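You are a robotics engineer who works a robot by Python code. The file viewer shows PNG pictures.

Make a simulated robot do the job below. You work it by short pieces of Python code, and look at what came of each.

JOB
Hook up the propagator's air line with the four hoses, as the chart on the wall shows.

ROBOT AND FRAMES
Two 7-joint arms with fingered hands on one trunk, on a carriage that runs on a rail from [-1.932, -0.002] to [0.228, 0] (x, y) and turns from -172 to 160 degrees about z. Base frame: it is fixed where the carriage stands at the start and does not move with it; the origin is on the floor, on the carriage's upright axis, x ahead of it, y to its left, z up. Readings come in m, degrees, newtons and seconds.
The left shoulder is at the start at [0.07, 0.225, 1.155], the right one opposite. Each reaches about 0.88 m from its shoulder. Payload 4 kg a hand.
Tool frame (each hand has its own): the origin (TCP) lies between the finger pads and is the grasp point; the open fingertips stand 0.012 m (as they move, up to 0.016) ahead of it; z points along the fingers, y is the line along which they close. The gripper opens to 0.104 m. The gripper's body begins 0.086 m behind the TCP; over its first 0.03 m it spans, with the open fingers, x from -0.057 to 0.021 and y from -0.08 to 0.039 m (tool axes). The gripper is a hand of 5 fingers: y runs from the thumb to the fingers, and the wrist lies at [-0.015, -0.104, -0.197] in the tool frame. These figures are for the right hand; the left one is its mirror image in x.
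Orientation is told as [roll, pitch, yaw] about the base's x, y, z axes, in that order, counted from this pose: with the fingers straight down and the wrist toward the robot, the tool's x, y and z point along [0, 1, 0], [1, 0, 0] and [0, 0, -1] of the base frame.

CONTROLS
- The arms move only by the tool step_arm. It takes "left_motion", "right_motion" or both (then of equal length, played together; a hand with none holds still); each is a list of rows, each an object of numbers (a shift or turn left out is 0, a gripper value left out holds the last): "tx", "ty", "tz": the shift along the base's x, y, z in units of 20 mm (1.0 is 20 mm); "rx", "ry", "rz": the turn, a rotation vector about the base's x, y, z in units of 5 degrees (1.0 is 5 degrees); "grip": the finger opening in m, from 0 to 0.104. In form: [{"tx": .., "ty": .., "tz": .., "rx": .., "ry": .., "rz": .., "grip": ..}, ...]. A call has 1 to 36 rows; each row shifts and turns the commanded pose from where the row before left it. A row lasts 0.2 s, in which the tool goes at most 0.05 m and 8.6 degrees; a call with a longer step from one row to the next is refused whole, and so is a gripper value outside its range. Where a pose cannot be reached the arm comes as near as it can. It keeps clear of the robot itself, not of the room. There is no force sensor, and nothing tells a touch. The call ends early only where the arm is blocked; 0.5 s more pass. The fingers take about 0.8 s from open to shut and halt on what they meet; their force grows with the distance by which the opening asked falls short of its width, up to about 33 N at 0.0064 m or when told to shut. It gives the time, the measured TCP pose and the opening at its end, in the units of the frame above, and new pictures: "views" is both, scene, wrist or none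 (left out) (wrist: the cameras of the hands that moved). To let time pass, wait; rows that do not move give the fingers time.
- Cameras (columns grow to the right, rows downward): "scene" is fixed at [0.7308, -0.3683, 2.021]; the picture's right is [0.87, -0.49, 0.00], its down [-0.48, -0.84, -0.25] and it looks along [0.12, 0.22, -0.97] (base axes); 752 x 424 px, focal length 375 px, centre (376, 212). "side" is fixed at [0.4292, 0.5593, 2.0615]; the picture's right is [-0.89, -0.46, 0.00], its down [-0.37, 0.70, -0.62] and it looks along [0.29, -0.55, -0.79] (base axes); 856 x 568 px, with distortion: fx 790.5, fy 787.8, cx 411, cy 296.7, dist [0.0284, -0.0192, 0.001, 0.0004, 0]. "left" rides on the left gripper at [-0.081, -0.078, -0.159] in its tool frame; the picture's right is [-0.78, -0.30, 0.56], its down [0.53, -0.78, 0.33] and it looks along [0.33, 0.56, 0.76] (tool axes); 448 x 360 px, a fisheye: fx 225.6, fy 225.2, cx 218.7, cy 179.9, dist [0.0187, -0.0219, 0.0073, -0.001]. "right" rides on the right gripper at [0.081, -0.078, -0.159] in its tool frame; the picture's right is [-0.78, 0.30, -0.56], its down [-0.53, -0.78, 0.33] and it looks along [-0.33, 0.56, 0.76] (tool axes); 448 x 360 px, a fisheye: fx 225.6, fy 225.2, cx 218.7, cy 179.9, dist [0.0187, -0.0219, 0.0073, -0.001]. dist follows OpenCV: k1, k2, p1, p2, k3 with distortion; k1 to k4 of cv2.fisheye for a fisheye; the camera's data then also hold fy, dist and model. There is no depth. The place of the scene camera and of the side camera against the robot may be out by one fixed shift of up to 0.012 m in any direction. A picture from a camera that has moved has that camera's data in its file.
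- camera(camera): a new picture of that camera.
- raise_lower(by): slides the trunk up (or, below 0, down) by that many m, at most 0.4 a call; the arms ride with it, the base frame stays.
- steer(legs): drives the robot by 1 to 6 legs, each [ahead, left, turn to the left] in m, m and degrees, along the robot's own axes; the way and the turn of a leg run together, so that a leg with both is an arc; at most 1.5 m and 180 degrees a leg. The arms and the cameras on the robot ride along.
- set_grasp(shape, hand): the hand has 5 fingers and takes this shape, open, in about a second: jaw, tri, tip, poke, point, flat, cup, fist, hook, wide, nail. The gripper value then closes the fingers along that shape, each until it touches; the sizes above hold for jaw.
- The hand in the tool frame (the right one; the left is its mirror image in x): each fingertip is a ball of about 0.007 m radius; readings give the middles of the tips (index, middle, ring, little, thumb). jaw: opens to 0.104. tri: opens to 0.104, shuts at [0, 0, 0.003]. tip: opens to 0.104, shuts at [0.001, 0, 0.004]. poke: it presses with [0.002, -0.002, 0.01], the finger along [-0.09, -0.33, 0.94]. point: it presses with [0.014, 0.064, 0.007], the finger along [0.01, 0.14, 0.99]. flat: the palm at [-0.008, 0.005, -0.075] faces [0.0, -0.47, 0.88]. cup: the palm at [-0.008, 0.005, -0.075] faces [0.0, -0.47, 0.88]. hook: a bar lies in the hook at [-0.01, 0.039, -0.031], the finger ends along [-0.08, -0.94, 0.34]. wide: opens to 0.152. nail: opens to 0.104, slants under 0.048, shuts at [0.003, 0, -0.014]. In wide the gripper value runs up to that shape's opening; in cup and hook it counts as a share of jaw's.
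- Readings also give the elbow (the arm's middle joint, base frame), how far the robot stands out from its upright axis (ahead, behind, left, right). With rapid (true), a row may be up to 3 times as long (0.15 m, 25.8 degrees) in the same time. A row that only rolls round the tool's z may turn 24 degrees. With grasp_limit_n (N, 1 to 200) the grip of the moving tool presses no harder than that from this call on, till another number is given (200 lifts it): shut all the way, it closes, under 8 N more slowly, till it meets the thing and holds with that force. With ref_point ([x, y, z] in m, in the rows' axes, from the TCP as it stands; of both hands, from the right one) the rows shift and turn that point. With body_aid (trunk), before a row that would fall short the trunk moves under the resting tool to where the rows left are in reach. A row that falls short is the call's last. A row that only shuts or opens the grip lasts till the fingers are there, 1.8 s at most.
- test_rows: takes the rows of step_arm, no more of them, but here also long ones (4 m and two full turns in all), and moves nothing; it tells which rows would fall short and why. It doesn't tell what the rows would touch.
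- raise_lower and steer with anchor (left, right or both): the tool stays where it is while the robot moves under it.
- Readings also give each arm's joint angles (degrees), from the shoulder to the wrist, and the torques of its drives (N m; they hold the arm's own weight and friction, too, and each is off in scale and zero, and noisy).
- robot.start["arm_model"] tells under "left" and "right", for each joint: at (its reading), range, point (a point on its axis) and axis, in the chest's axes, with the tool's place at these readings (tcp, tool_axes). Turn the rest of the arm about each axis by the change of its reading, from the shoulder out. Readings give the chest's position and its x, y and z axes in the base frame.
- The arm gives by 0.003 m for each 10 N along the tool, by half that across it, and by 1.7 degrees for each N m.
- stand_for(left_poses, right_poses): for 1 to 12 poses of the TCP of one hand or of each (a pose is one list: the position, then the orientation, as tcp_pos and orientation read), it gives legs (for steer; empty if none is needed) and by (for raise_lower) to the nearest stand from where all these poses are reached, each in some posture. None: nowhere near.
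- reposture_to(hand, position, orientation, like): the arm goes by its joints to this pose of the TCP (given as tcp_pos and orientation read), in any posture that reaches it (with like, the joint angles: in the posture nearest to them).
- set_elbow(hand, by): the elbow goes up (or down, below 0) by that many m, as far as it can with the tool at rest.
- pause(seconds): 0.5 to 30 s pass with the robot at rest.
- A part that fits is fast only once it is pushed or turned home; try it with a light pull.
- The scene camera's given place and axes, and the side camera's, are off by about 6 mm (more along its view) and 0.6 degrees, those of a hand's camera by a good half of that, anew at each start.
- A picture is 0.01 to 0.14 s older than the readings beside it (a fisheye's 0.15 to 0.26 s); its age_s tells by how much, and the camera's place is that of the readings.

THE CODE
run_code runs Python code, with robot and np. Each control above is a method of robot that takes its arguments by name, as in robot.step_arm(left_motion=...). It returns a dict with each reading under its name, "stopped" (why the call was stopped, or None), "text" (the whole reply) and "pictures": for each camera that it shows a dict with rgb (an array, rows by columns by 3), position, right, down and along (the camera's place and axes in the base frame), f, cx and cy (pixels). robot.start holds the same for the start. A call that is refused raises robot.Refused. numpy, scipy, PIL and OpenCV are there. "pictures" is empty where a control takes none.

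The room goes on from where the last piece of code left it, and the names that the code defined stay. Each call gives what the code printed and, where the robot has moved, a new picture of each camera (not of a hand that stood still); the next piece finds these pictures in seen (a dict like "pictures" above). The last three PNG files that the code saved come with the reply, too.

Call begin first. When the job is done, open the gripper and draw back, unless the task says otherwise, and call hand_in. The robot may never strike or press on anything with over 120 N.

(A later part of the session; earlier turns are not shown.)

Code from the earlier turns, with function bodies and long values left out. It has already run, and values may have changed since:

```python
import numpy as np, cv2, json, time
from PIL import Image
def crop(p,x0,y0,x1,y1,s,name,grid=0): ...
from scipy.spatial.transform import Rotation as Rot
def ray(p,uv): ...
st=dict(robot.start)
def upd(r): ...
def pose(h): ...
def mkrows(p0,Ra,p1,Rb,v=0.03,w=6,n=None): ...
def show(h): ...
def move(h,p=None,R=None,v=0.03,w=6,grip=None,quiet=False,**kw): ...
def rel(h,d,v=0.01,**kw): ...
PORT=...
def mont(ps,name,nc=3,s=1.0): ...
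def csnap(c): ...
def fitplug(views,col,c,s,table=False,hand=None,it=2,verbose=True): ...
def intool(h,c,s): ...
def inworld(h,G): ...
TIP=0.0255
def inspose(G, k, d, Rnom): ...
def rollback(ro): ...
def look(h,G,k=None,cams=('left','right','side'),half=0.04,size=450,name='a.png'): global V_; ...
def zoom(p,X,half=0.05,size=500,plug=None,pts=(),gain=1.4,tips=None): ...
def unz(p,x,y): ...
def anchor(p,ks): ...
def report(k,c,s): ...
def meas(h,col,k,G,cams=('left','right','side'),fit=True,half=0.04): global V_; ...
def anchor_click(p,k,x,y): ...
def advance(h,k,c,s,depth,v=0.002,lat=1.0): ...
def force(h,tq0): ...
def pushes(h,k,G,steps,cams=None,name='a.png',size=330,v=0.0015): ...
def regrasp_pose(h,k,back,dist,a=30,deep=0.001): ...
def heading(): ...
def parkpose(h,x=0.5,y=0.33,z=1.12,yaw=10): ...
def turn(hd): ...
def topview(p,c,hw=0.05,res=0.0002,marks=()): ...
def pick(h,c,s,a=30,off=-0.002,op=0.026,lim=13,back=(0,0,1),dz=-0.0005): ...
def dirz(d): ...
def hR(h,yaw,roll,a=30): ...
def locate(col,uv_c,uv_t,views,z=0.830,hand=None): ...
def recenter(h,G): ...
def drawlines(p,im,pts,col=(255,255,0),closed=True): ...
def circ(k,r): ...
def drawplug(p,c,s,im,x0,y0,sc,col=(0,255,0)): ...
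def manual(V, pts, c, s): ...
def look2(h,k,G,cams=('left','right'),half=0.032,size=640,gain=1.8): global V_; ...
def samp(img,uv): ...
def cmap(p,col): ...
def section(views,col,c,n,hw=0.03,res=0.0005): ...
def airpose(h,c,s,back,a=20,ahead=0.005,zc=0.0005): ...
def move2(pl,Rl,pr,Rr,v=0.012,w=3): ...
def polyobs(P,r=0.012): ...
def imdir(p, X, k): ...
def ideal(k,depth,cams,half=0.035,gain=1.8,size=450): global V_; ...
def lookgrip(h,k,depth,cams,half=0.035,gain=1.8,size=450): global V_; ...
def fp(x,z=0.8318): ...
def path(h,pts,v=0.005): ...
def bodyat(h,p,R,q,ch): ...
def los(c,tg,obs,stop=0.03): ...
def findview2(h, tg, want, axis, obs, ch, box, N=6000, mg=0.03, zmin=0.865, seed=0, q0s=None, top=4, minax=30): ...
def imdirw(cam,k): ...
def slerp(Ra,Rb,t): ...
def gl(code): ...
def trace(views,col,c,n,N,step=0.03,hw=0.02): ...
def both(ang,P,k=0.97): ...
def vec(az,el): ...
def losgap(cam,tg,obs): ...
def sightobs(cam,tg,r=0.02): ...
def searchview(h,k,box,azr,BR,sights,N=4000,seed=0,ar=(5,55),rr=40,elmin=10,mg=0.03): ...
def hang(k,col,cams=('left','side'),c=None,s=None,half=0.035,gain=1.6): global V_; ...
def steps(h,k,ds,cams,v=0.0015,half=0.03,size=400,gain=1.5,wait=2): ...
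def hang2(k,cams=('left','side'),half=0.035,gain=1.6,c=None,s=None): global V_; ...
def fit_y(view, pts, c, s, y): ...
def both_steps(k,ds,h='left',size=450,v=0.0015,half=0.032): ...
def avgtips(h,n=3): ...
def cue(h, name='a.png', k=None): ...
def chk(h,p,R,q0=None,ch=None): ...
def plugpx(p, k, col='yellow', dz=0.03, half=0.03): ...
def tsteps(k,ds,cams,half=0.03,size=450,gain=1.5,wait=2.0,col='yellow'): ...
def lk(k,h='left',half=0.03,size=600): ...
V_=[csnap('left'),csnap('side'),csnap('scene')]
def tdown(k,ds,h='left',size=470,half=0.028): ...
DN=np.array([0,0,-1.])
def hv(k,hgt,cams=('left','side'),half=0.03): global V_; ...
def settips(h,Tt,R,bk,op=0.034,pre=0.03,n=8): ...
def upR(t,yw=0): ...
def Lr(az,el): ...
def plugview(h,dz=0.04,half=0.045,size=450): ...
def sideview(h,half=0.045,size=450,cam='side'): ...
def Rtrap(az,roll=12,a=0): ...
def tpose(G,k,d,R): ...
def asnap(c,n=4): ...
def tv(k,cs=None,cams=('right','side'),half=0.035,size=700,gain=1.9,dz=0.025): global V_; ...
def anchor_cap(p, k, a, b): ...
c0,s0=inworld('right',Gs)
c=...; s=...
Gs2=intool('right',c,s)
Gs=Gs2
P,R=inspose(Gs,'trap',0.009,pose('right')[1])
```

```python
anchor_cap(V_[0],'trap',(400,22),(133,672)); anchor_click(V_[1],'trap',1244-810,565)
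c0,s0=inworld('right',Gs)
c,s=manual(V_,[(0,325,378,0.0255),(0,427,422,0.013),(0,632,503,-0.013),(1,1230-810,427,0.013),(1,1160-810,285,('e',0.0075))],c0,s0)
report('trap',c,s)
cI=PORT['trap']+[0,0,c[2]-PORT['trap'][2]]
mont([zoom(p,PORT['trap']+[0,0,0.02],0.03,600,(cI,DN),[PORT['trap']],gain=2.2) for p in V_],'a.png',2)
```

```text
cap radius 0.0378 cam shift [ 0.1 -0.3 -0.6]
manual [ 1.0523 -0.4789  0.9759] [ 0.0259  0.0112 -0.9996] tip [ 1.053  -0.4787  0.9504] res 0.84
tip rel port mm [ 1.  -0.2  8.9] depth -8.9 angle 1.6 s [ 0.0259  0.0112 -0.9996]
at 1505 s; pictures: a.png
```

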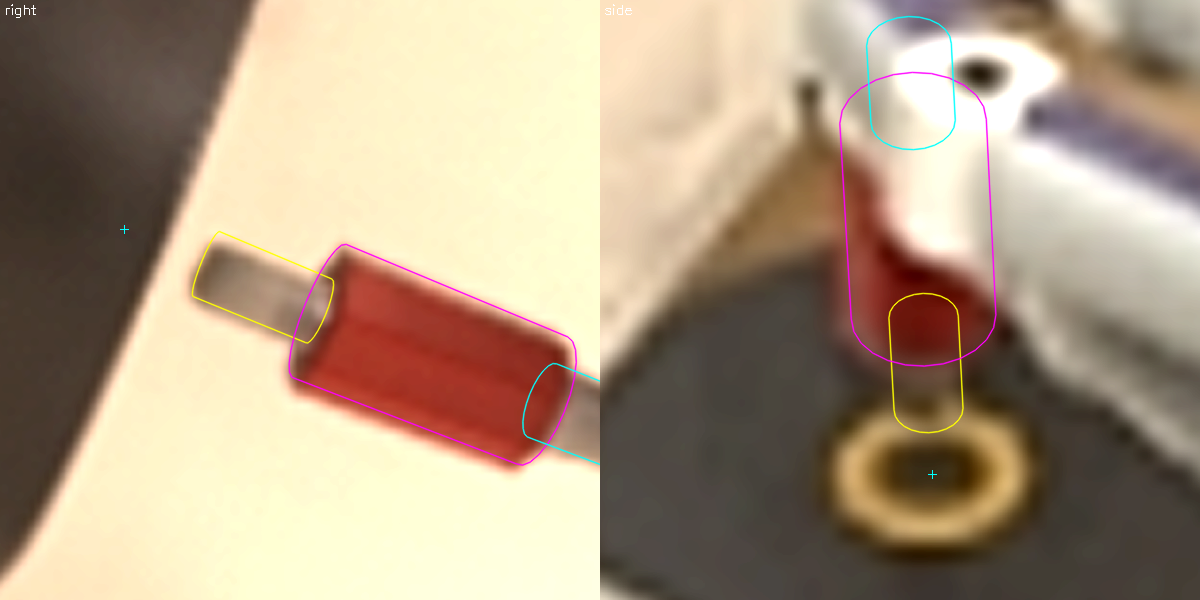

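```python
def tdown2(k,ds,h='right',cams=('right','side'),size=450,half=0.03,gain=2.0,dz=0.018,tq0=None):
    ims=[[] for _ in cams]; tq0=np.array(st[h+'_joint torques']) if tq0 is None else tq0
    for d in ds:
        if np.isscalar(d): upd(robot.raise_lower(by=d))
        else: rel(h,d,v=0.001)
        upd(robot.pause(seconds=0.6))
        for j,cm in enumerate(cams): ims[j].append(zoom(csnap(cm),PORT[k]+[0,0,dz],half,size,None,[PORT[k]],gain=gain))
        c,s=inworld(h,Gs); print(d,'F',np.round(force(h,tq0),1),'open',st[h+'_opening'],'nominal tip',np.round((c+s*TIP-PORT[k])*1000,1))
    mont(sum(ims,[]),'a.png',len(ds))
rel('right',[-0.0009,0.0003,0],v=0.001); upd(robot.raise_lower(by=-0.003)); upd(robot.pause(seconds=0.5)); TQ=np.array(st['right_joint torques'])
tdown2('trap',[-0.004,-0.003,-0.002,-0.002],tq0=TQ)
```

```text
-0.004 F [-0.5  0.2  0.2] open 0.0001 nominal tip [-0.3  0.   1.1]
-0.003 F [-1.  -0.3 -0.1] open 0.0001 nominal tip [-0.5 -0.7 -0.3]
-0.002 F [-0.5 -0.1 -2.1] open 0.0001 nominal tip [-0.9 -0.6 -1.7]
-0.002 F [-0.6  0.  -2.9] open 0.0001 nominal tip [-1.4 -1.1 -4.2]
at 1512 s; pictures: scene, right, left, side, a.png
```

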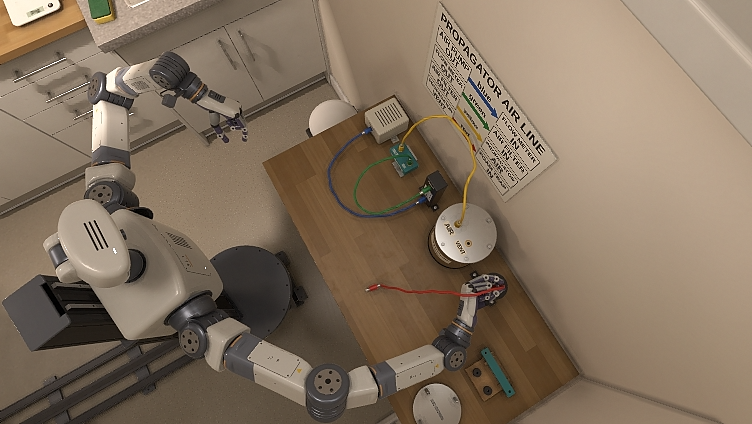

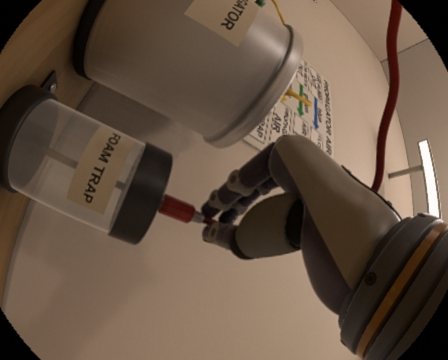

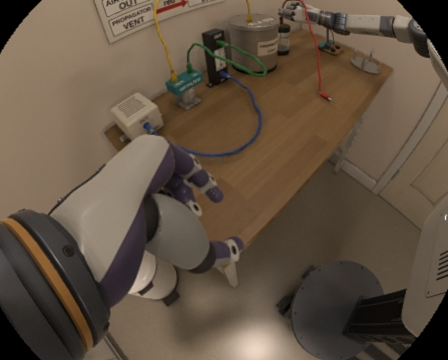

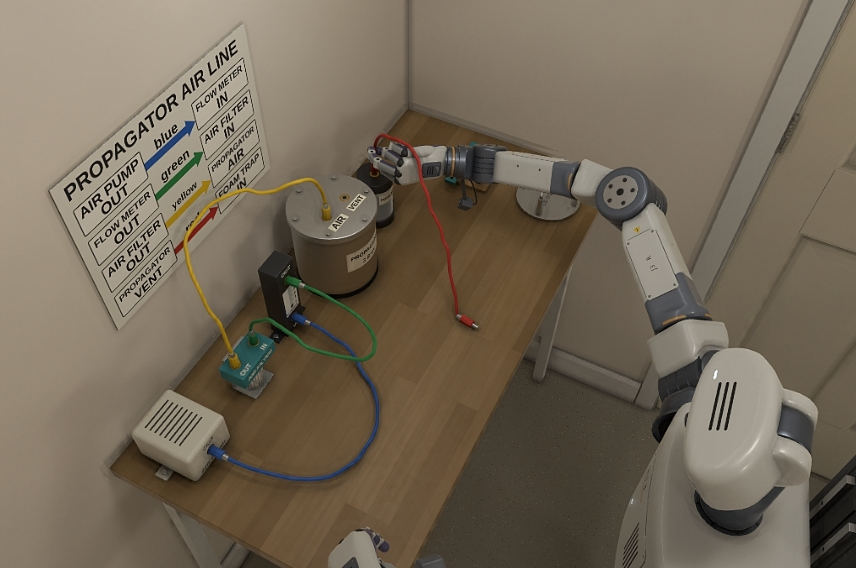

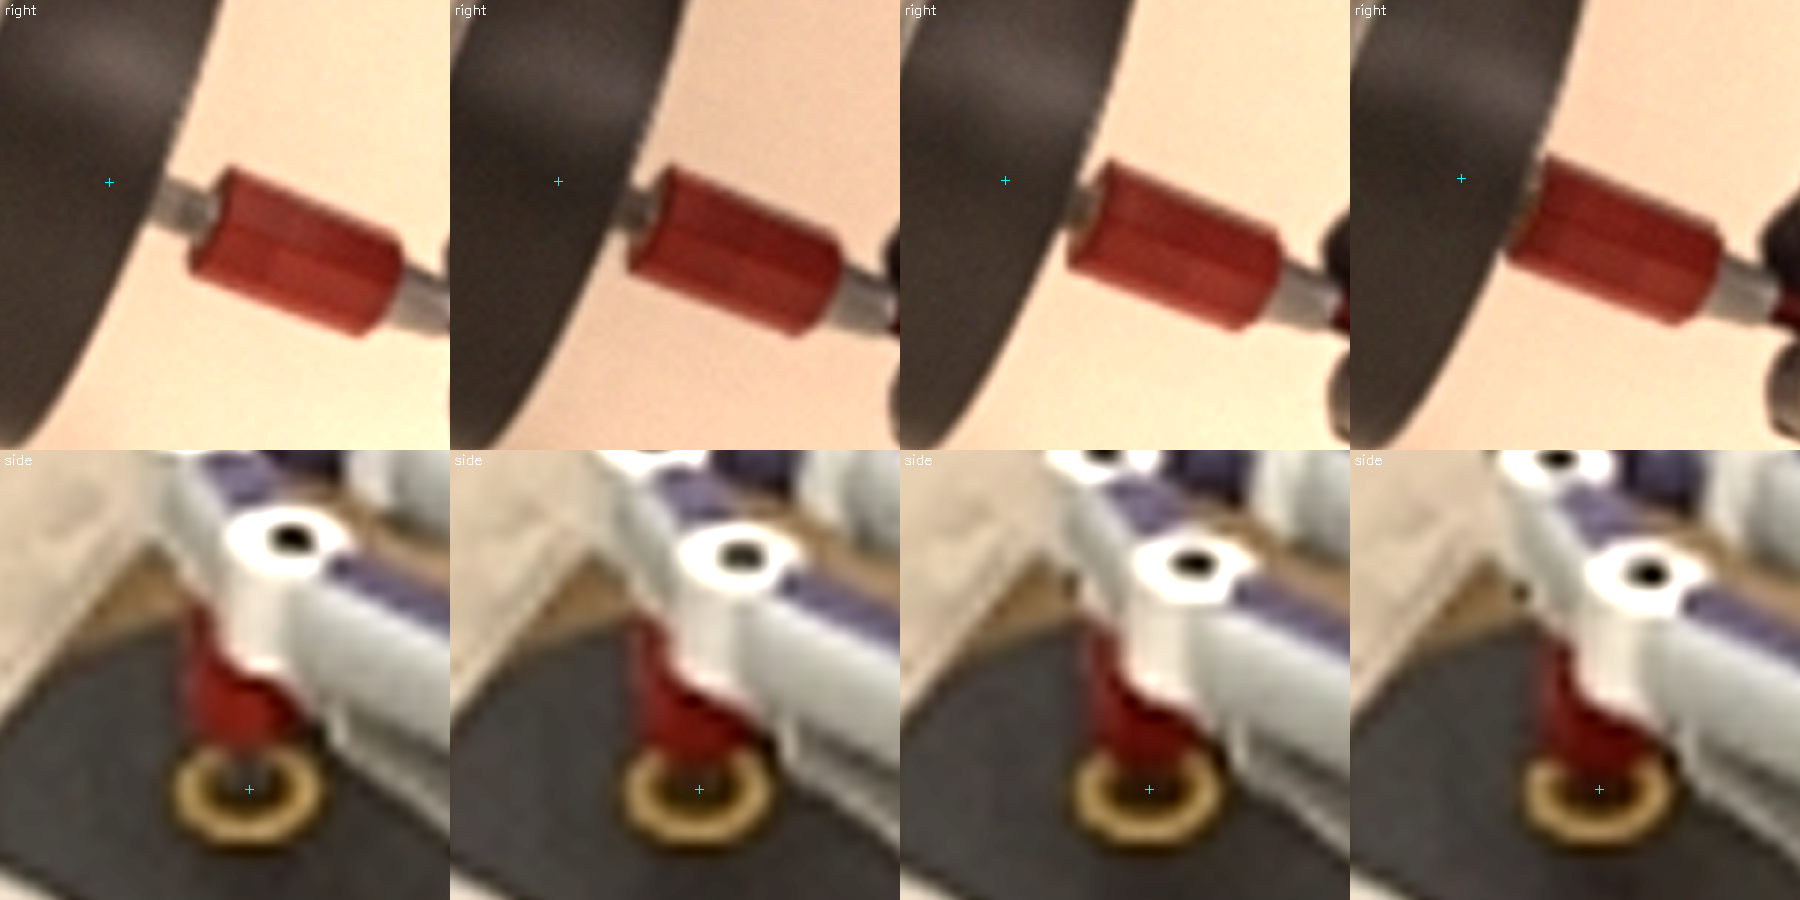

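```python
tdown2('trap',[-0.002,-0.002,-0.002,-0.002],tq0=TQ)
```

```text
-0.002 F [-0.4  0.3 -3.5] open 0.0001 nominal tip [-1.6 -1.3 -5.6]
-0.002 F [ 1.3  0.4 -5.4] open 0.0001 nominal tip [-1.5 -2.3 -6.9]
-0.002 F [ 0.1  0.4 -6.2] open 0.0001 nominal tip [-0.8 -0.5 -6.3]
-0.002 F [-0.6  0.2 -7.8] open 0.0001 nominal tip [-1.3 -0.2 -6.5]
at 1518 s; pictures: scene, right, left, side, a.png
```

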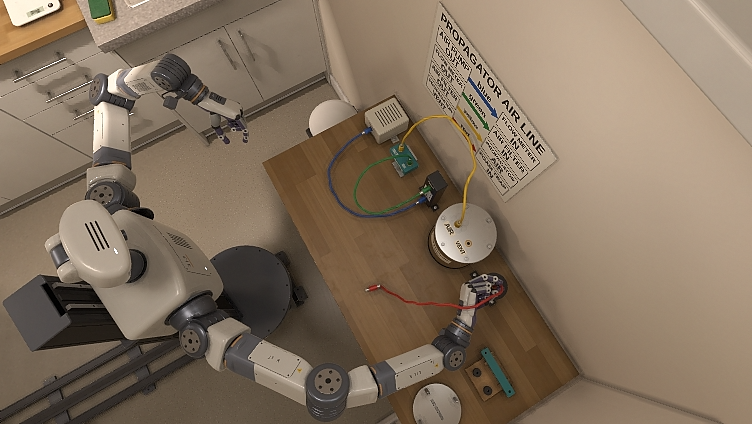

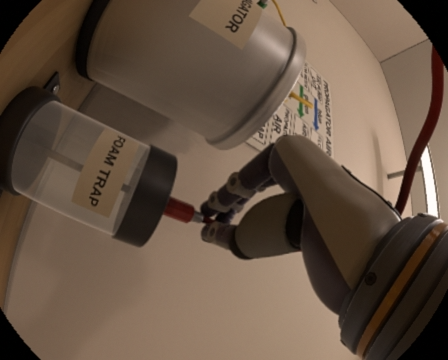

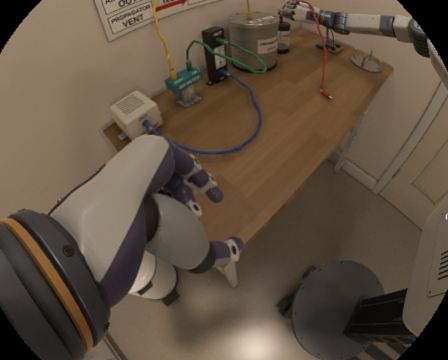

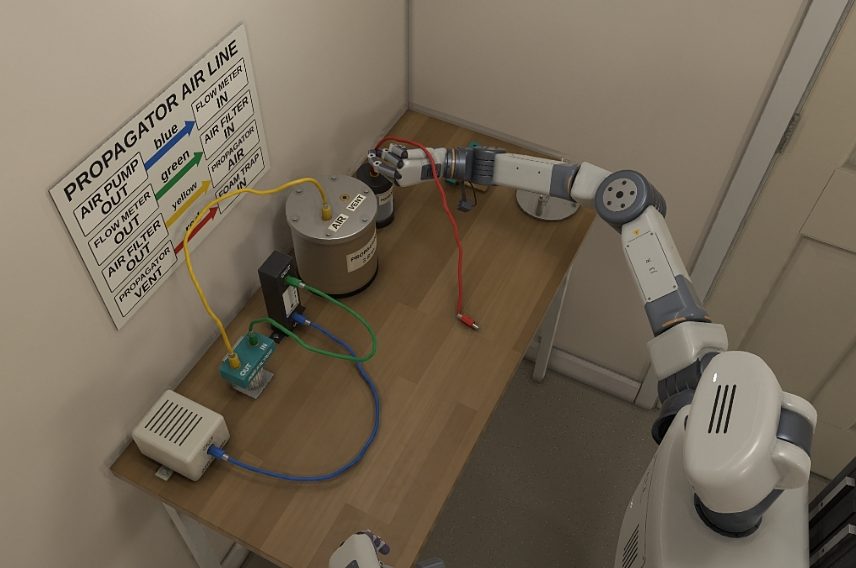

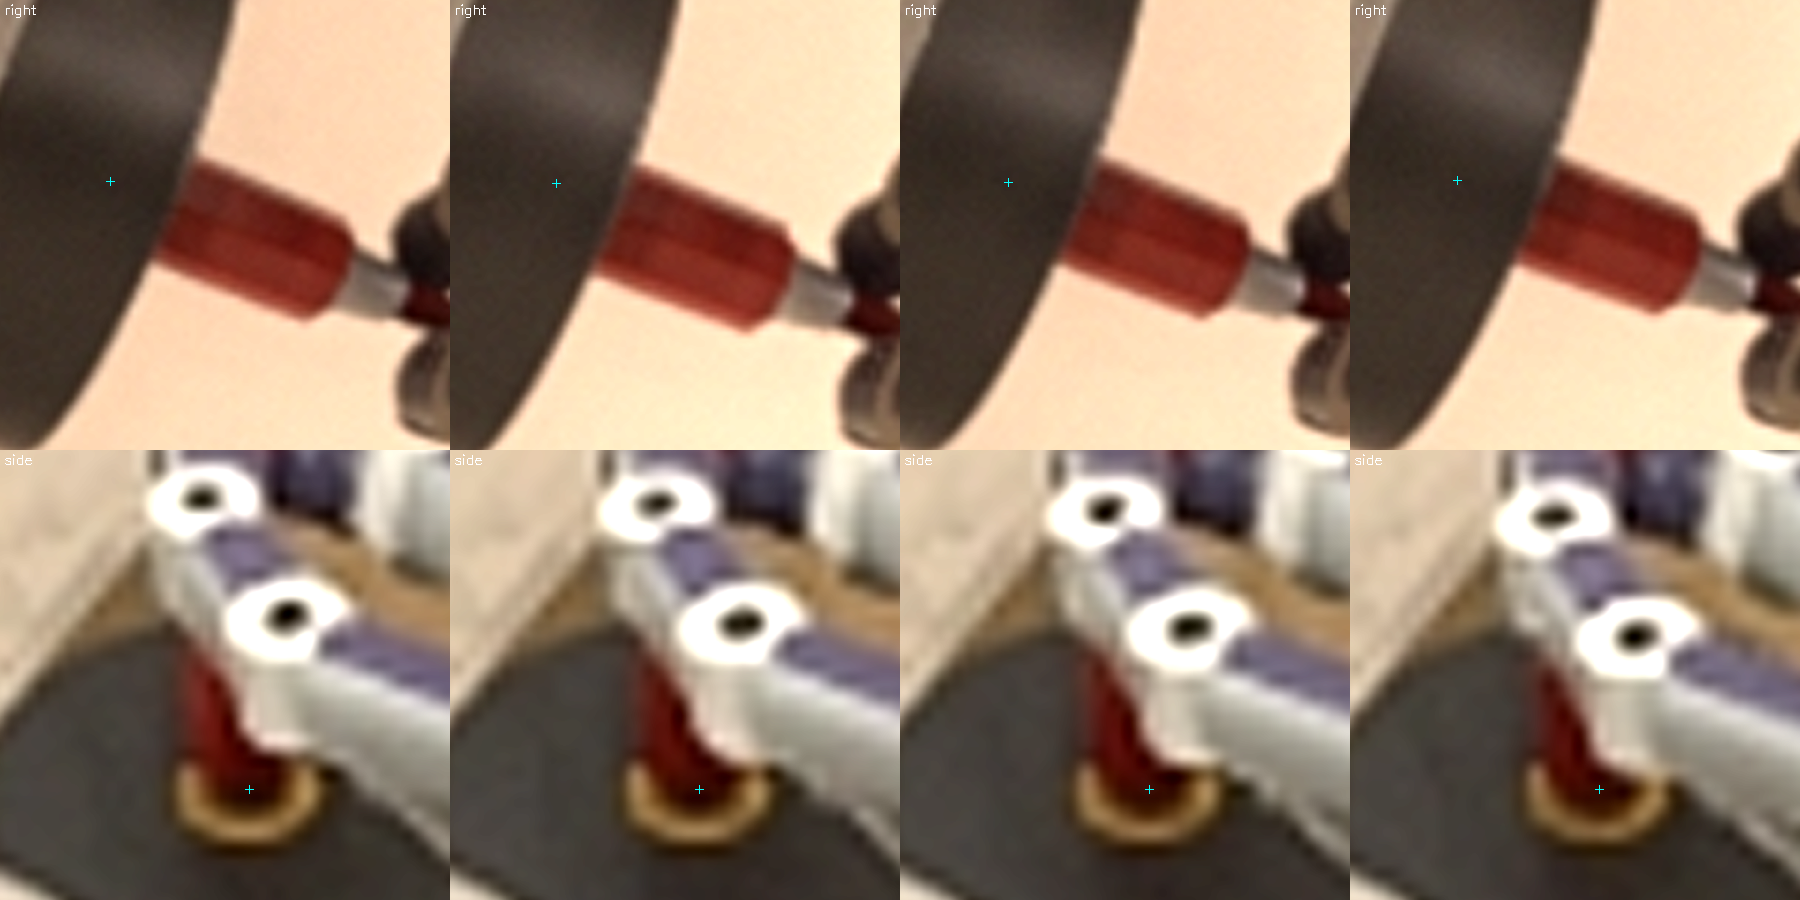

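```python
def avgpose(h,n=5):
    Ps=[];Rs=[]
    for j in range(n): upd(robot.step_arm(**{h+'_motion':[{'rz':0.002*(-1)**j}]})); p,R=pose(h); Ps.append(p); Rs.append(R)
    return np.mean(Ps,0),Rot.from_matrix(Rs).mean().as_matrix()
pa,Ra_=avgpose('right'); c=pa+Ra_@Gs[0]; s=Ra_@Gs[1]; report('trap',c,s); print('F',np.round(force('right',TQ),1)); show('right')
def square(h,k,G,pa,Ra_,dz=0.0,gain=1.0,off=np.zeros(3)):
    c=pa+Ra_@G[0]; s=Ra_@G[1]; t=c+s*TIP
    rv=Rot.align_vectors([DN],[s])[0].as_rotvec()*gain; dR=Rot.from_rotvec(rv).as_matrix()
    t2=t+(np.r_[PORT[k][:2],t[2]]+off-t)*gain+[0,0,dz]; p2=t2+dR@(pa-t)
    print('square: shift',np.round((p2-pa)*1000,1),'rot',np.round(np.degrees(rv),1))
    upd(robot.step_arm(**{h+'_motion':mkrows(pa,Ra_,p2,dR@Ra_,v=0.001,w=0.7)}))
square('right','trap',Gs,pa,Ra_,off=np.array([-0.0003,0,0]))
tdown2('trap',[np.zeros(3)+1e-6,-0.002],tq0=TQ,size=500)
```

```text
tip rel port mm [-1.5  0.  -6.5] depth 6.5 angle 0.6 s [ 0.011   0.001  -0.9999]
F [-1.   0.  -6.5]
right [ 1.0433 -0.4755  0.9969] [-89.3, -9.1, 81.9] open 0.0001 q [-62.7, 117.3, 26.8, 52.5, 62.9, 48.0, -26.1] elb [0.5423, -0.4688, 1.1006] chest [0.2229, 0.002, 1.0392]
square: shift [1.8 0.  0.1] rot [-0.1  0.6  0. ]
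[0. 0. 0.] F [-0.4  0.2 -7.4] open 0.0001 nominal tip [ 0.6 -0.6 -7.4]
-0.002 F [-0.2  0.1 -9.5] open 0.0001 nominal tip [ 0.4  0.6 -7.2]
at 1523 s; pictures: scene, side, a.png
```

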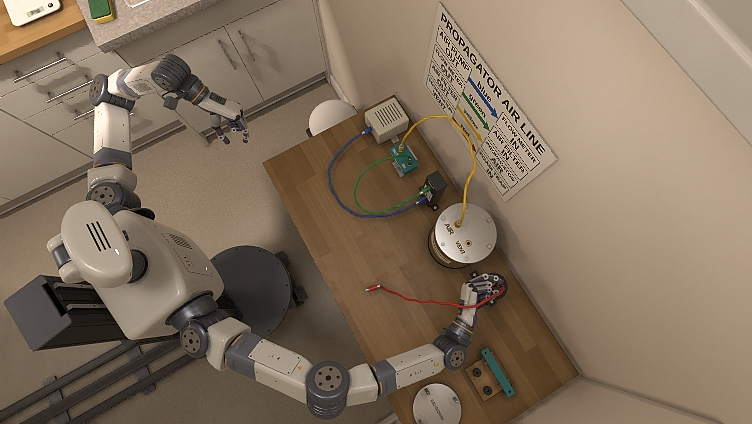

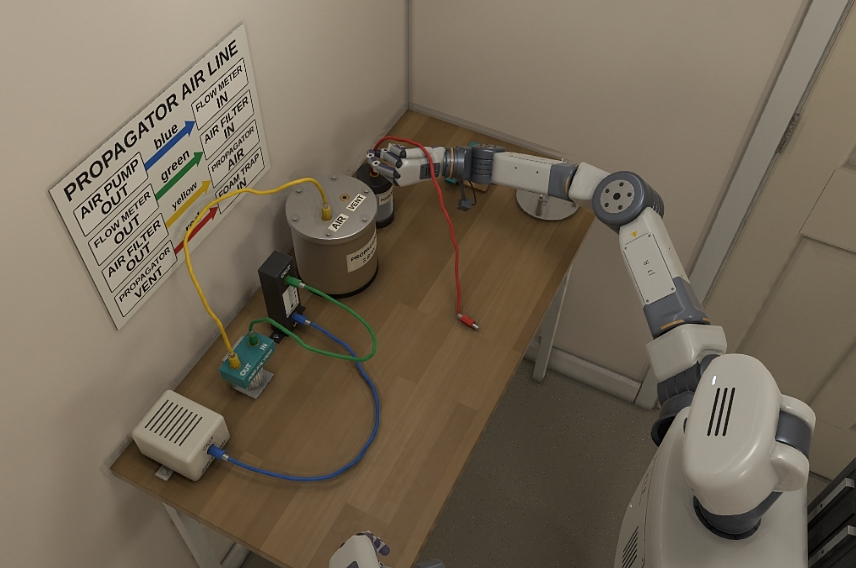

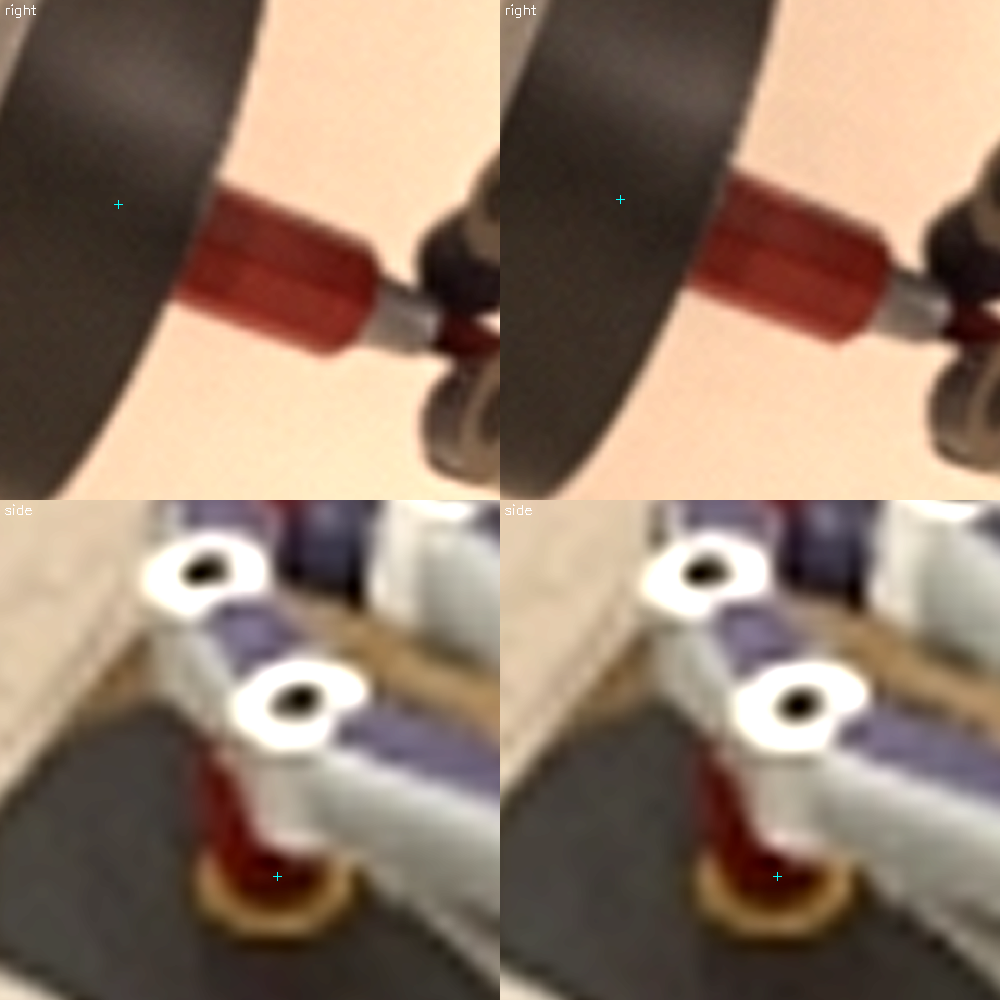

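```python
tdown2('trap',[np.array([-0.0003,-0.0013,0]),-0.002,-0.002],tq0=TQ,size=500)
```

```text
[-0.0003 -0.0013  0.    ] F [ 0.5  0.2 -9.2] open 0.0001 nominal tip [ 0.8 -0.4 -8.1]
-0.002 F [  0.2   0.  -10.7] open 0.0001 nominal tip [ 1.1 -0.8 -8.5]
-0.002 F [ 0.9  0.1 -8.7] open 0.0001 nominal tip [  0.8  -1.8 -12.1]
at 1527 s; pictures: scene, right, left, side, a.png
```

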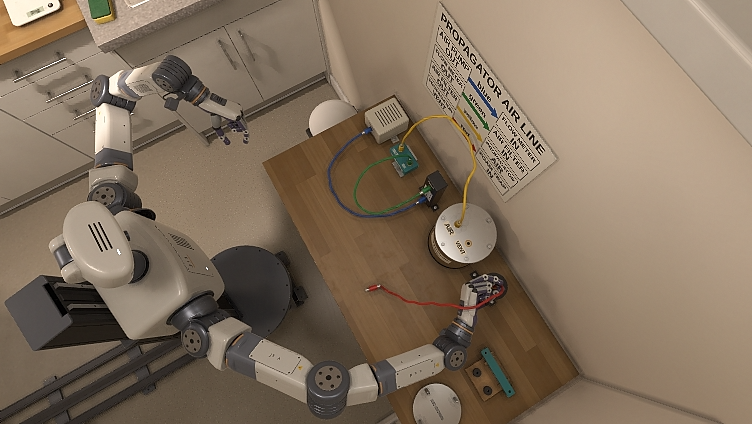

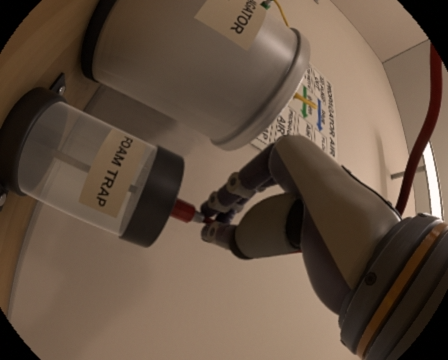

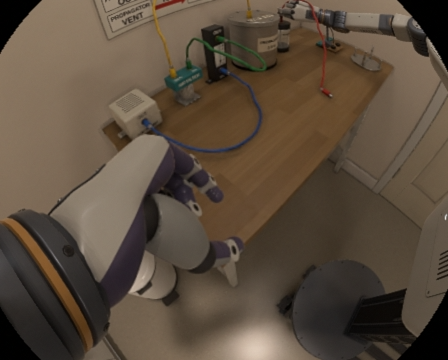

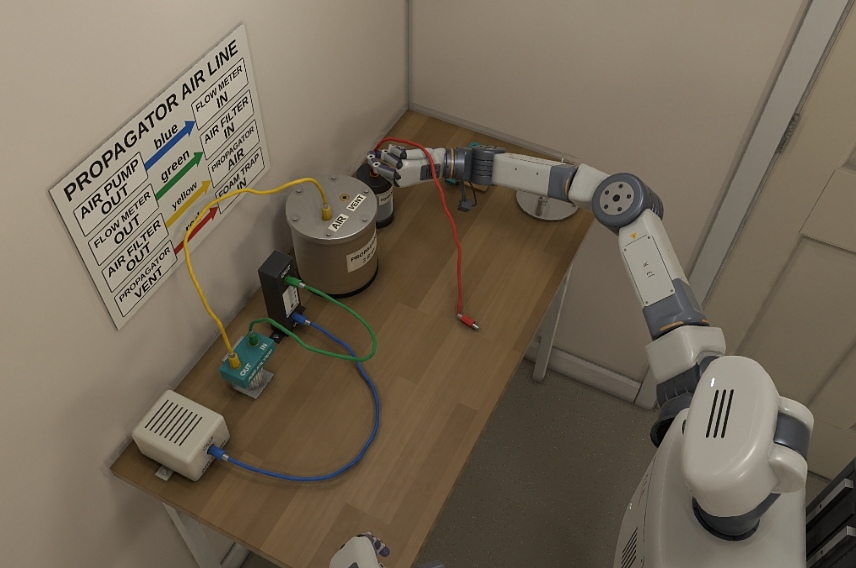

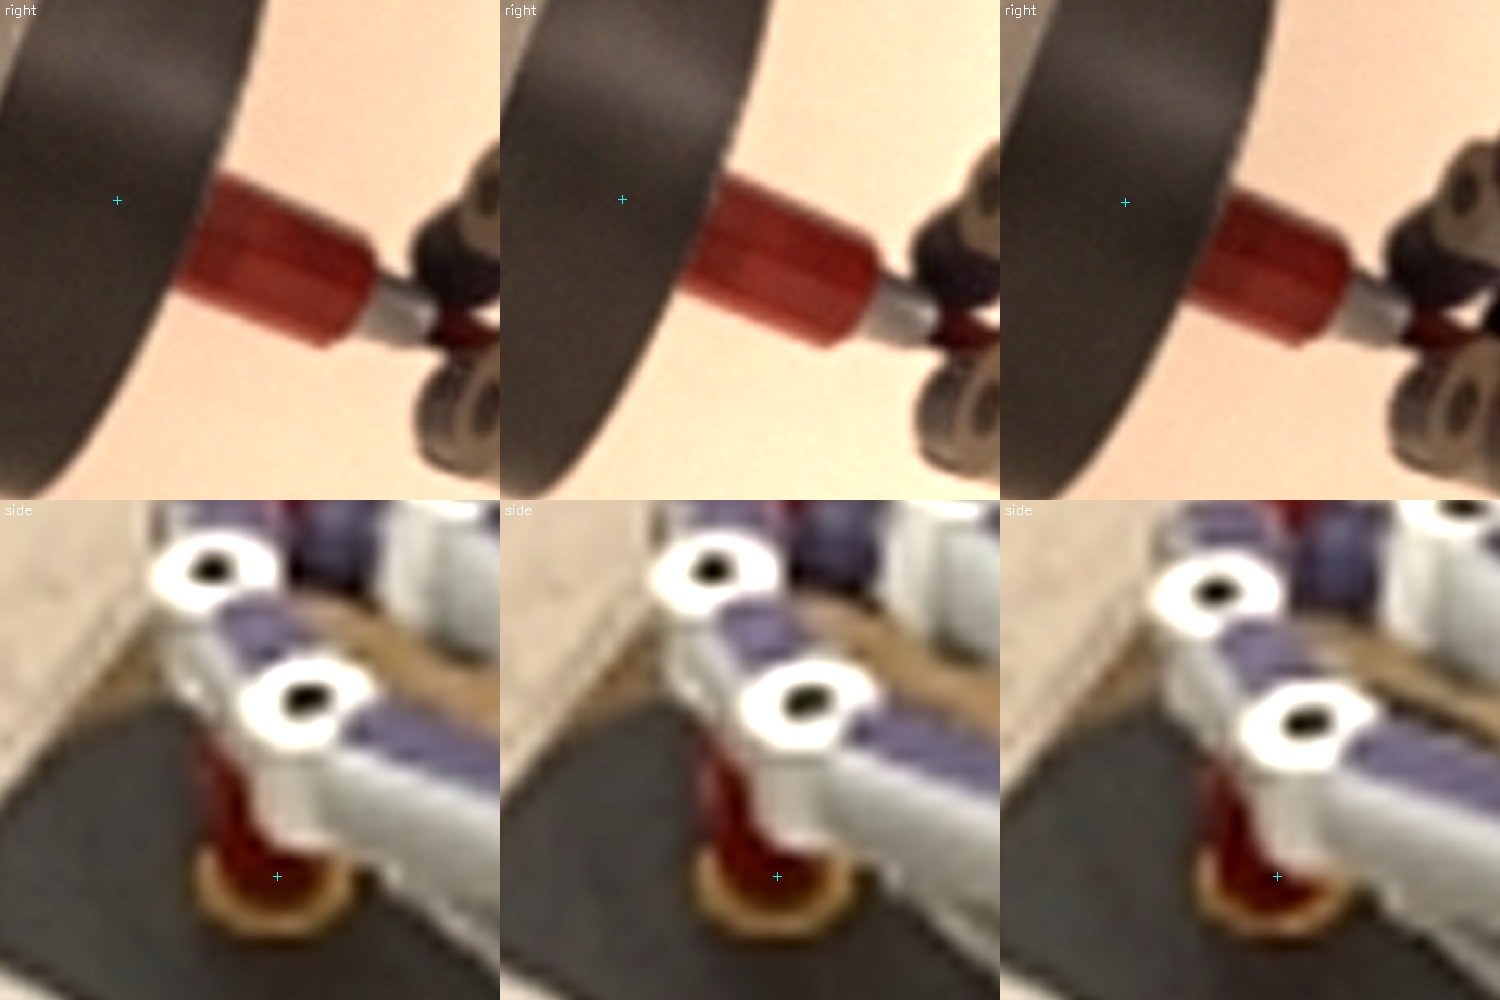

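```python
tdown2('trap',[-0.003,0.008,0.005,0.003],tq0=TQ,size=450,cams=('right',))
```

```text
-0.003 F [  0.3   0.1 -11.3] open 0.0001 nominal tip [  1.4  -0.5 -13.8]
0.008 F [ 1.  -0.8 -3.3] open 0.0001 nominal tip [  1.1   0.2 -11.2]
0.005 F [ 2.3 -1.4  3.3] open 0.0001 nominal tip [  0.1  -3.2 -10.1]
0.003 F [ 3.  -1.1  7.6] open 0.0001 nominal tip [ 0.9 -3.4 -9.3]
at 1532 s; pictures: scene, right, left, side, a.png
```

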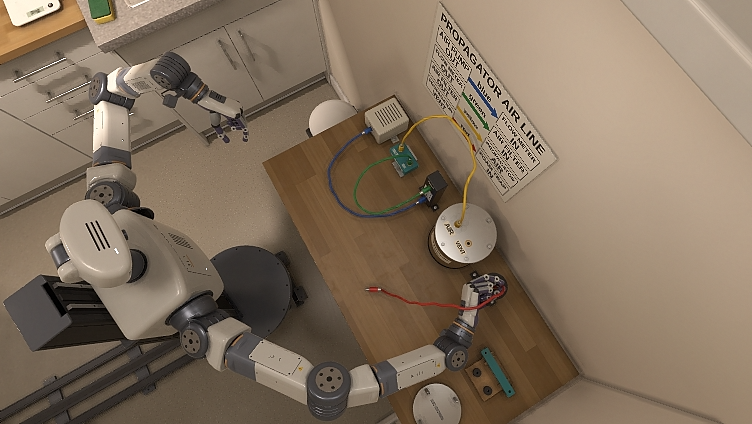

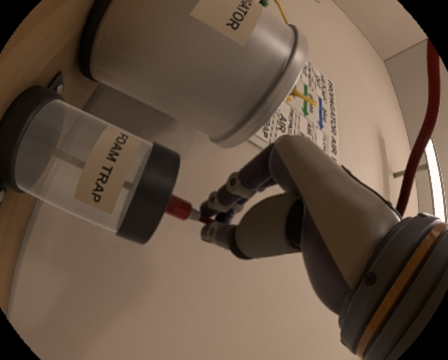

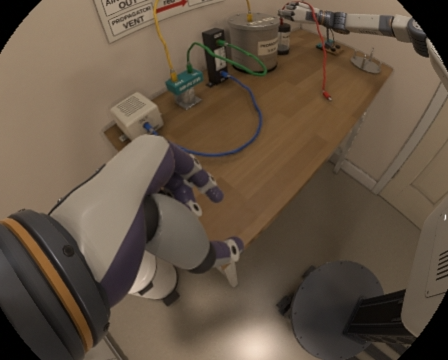

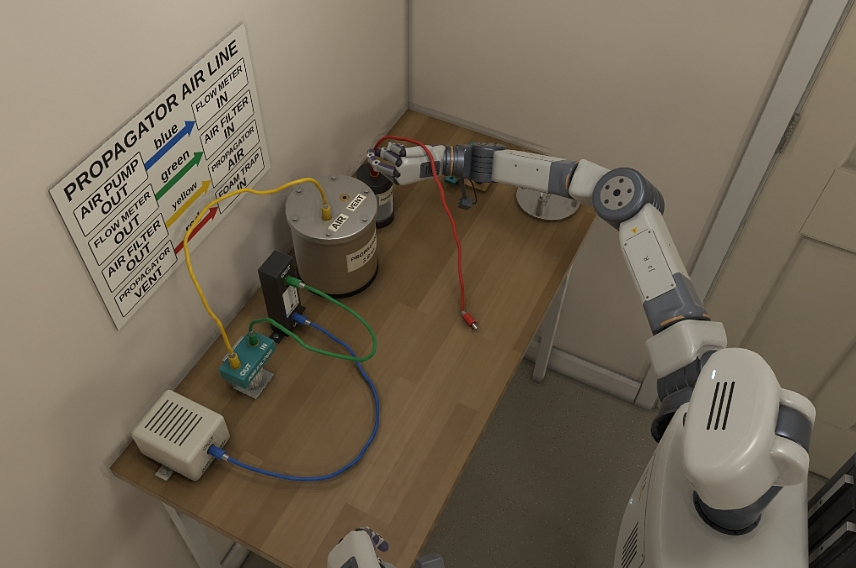

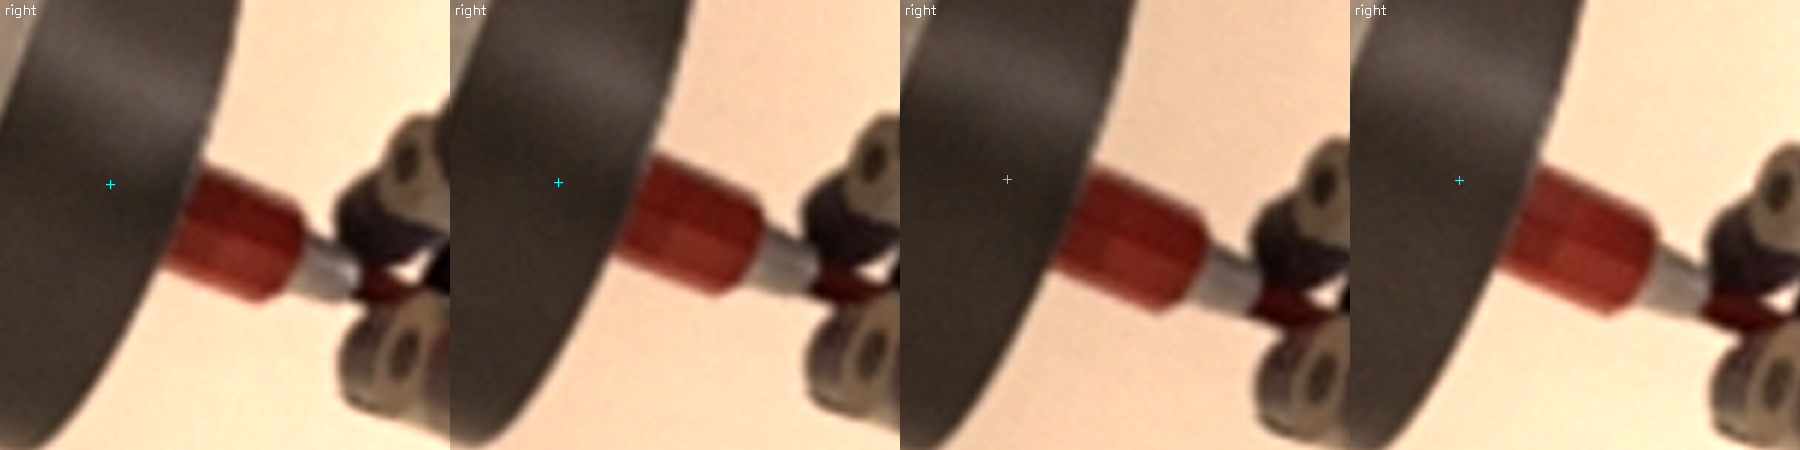

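```python
tdown2('trap',[-0.009,-0.007,0.008],tq0=TQ,size=450,cams=('right',)); a=np.array(Image.open('a.png'))
upd(robot.step_arm(right_motion=[{'grip':0.012},{},{'grip':0.036},{},{},{}],grasp_limit_n=8)); upd(robot.pause(seconds=1))
b=zoom(csnap('right'),PORT['trap']+[0,0,0.018],0.03,450,(PORT['trap']+[0,0,0.013],DN),[PORT['trap']],gain=2)
Image.fromarray(np.hstack([a,b])).save('a.png')
```

```text
-0.009 F [ 1.1 -0.4 -2.7] open 0.0001 nominal tip [  1.5  -1.3 -10.5]
-0.007 F [  0.5  -0.2 -10. ] open 0.0001 nominal tip [  1.2  -0.5 -13.3]
0.008 F [ 1.6 -0.6 -2.7] open 0.0001 nominal tip [  0.7  -2.  -11.1]
at 1540 s; pictures: scene, right, left, side, a.png
```

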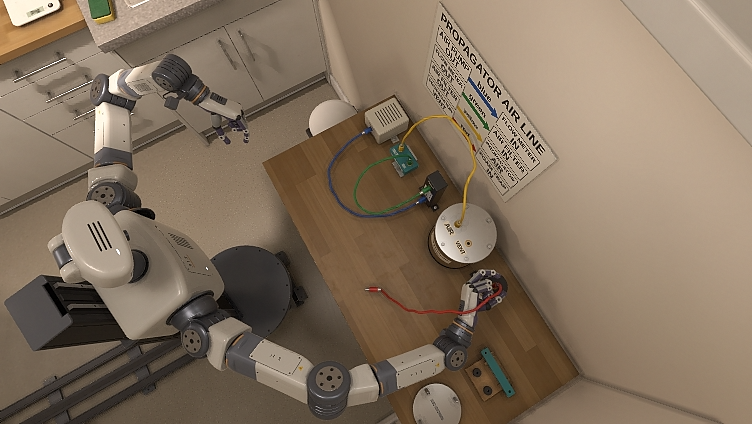

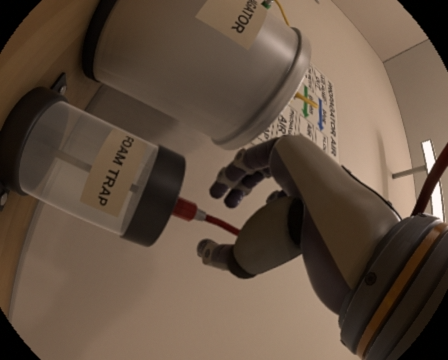

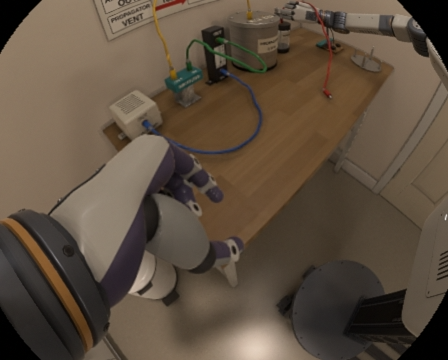

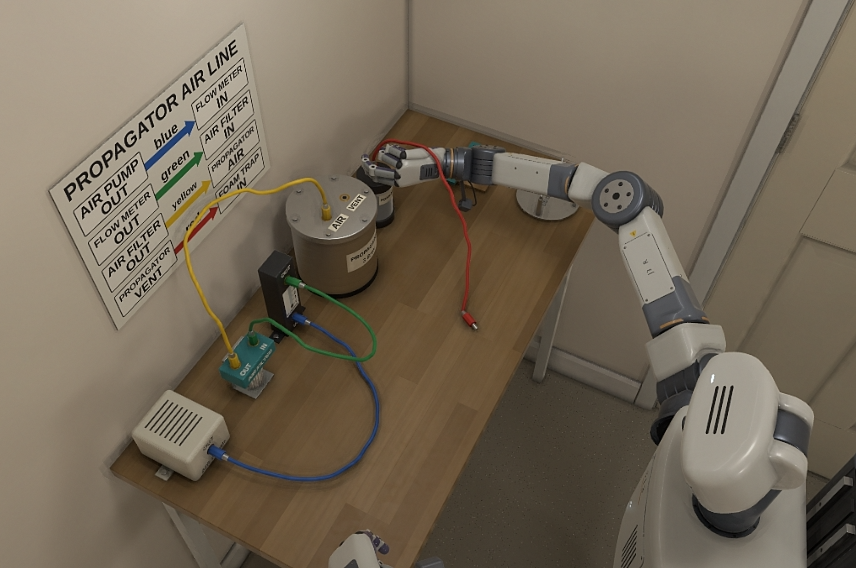

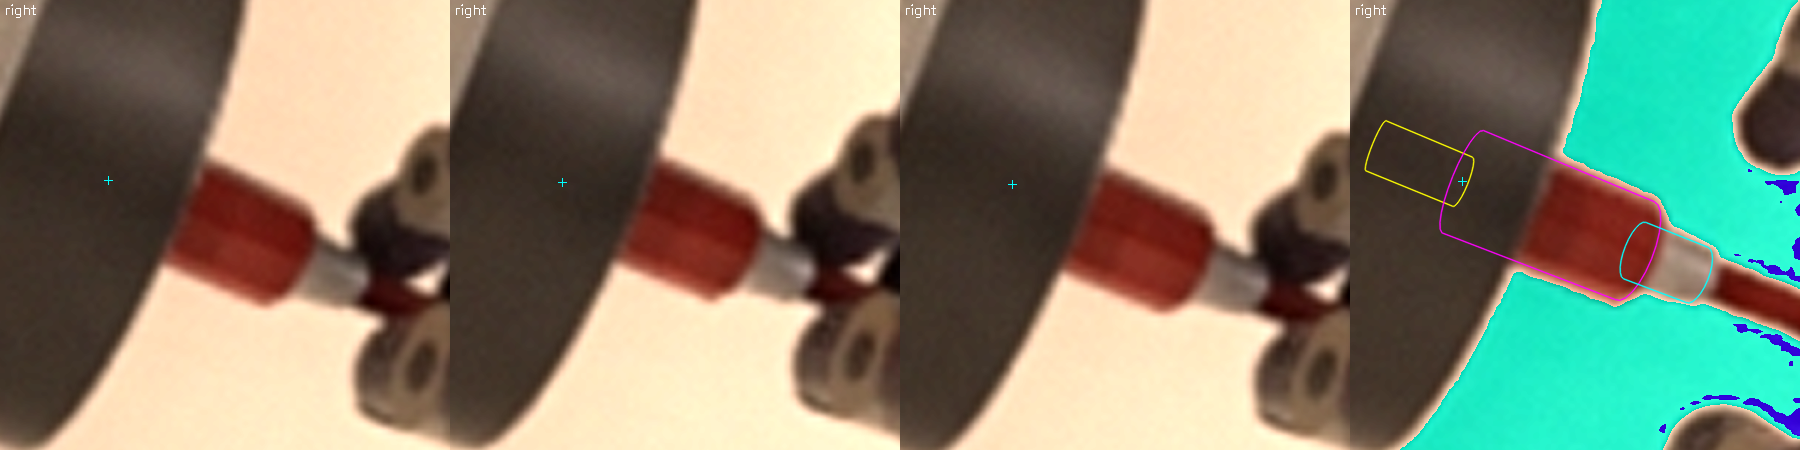

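```python
pr,Rr=pose('right'); ims=[]
for d in ([-0.035,0.002,0.003],[-0.09,-0.015,0.005],[-0.16,-0.04,0.01]):
    chk('right',pr+d,Rr); move('right',pr+d,Rr,v=0.008,quiet=True); ims.append(crop(csnap('scene'),350,230,530,380,3,None))
show('right'); mont(ims,'a.png',3)
```

```text
right [ 1.013 -0.476  0.993] e 0.0 marg 18 q [-48. 115.  11.  63.  67.  48. -31.] clear (0.039, 'prop', 3) gap 0.33
right [ 0.958 -0.493  0.995] e 0.0 marg 42 q [-24. 100.   5.  74.  42.  38. -24.] clear (0.028, 'disc', 14) gap 0.33
right [ 0.888 -0.518  1.   ] e 0.0 marg 39 q [ 16. 108. -44.  84.  53.  46. -31.] clear (0.009, 'disc', 14) gap 0.33
right [ 0.8862 -0.5193  1.0009] [-88.2, -8.8, 81.7] open 0.0362 q [16.6, 107.6, -44.0, 83.6, 52.9, 45.6, -30.1] elb [0.3833, -0.5302, 1.1262] chest [0.2234, 0.0018, 1.0358]
at 1547 s; pictures: scene, right, side, a.png
```

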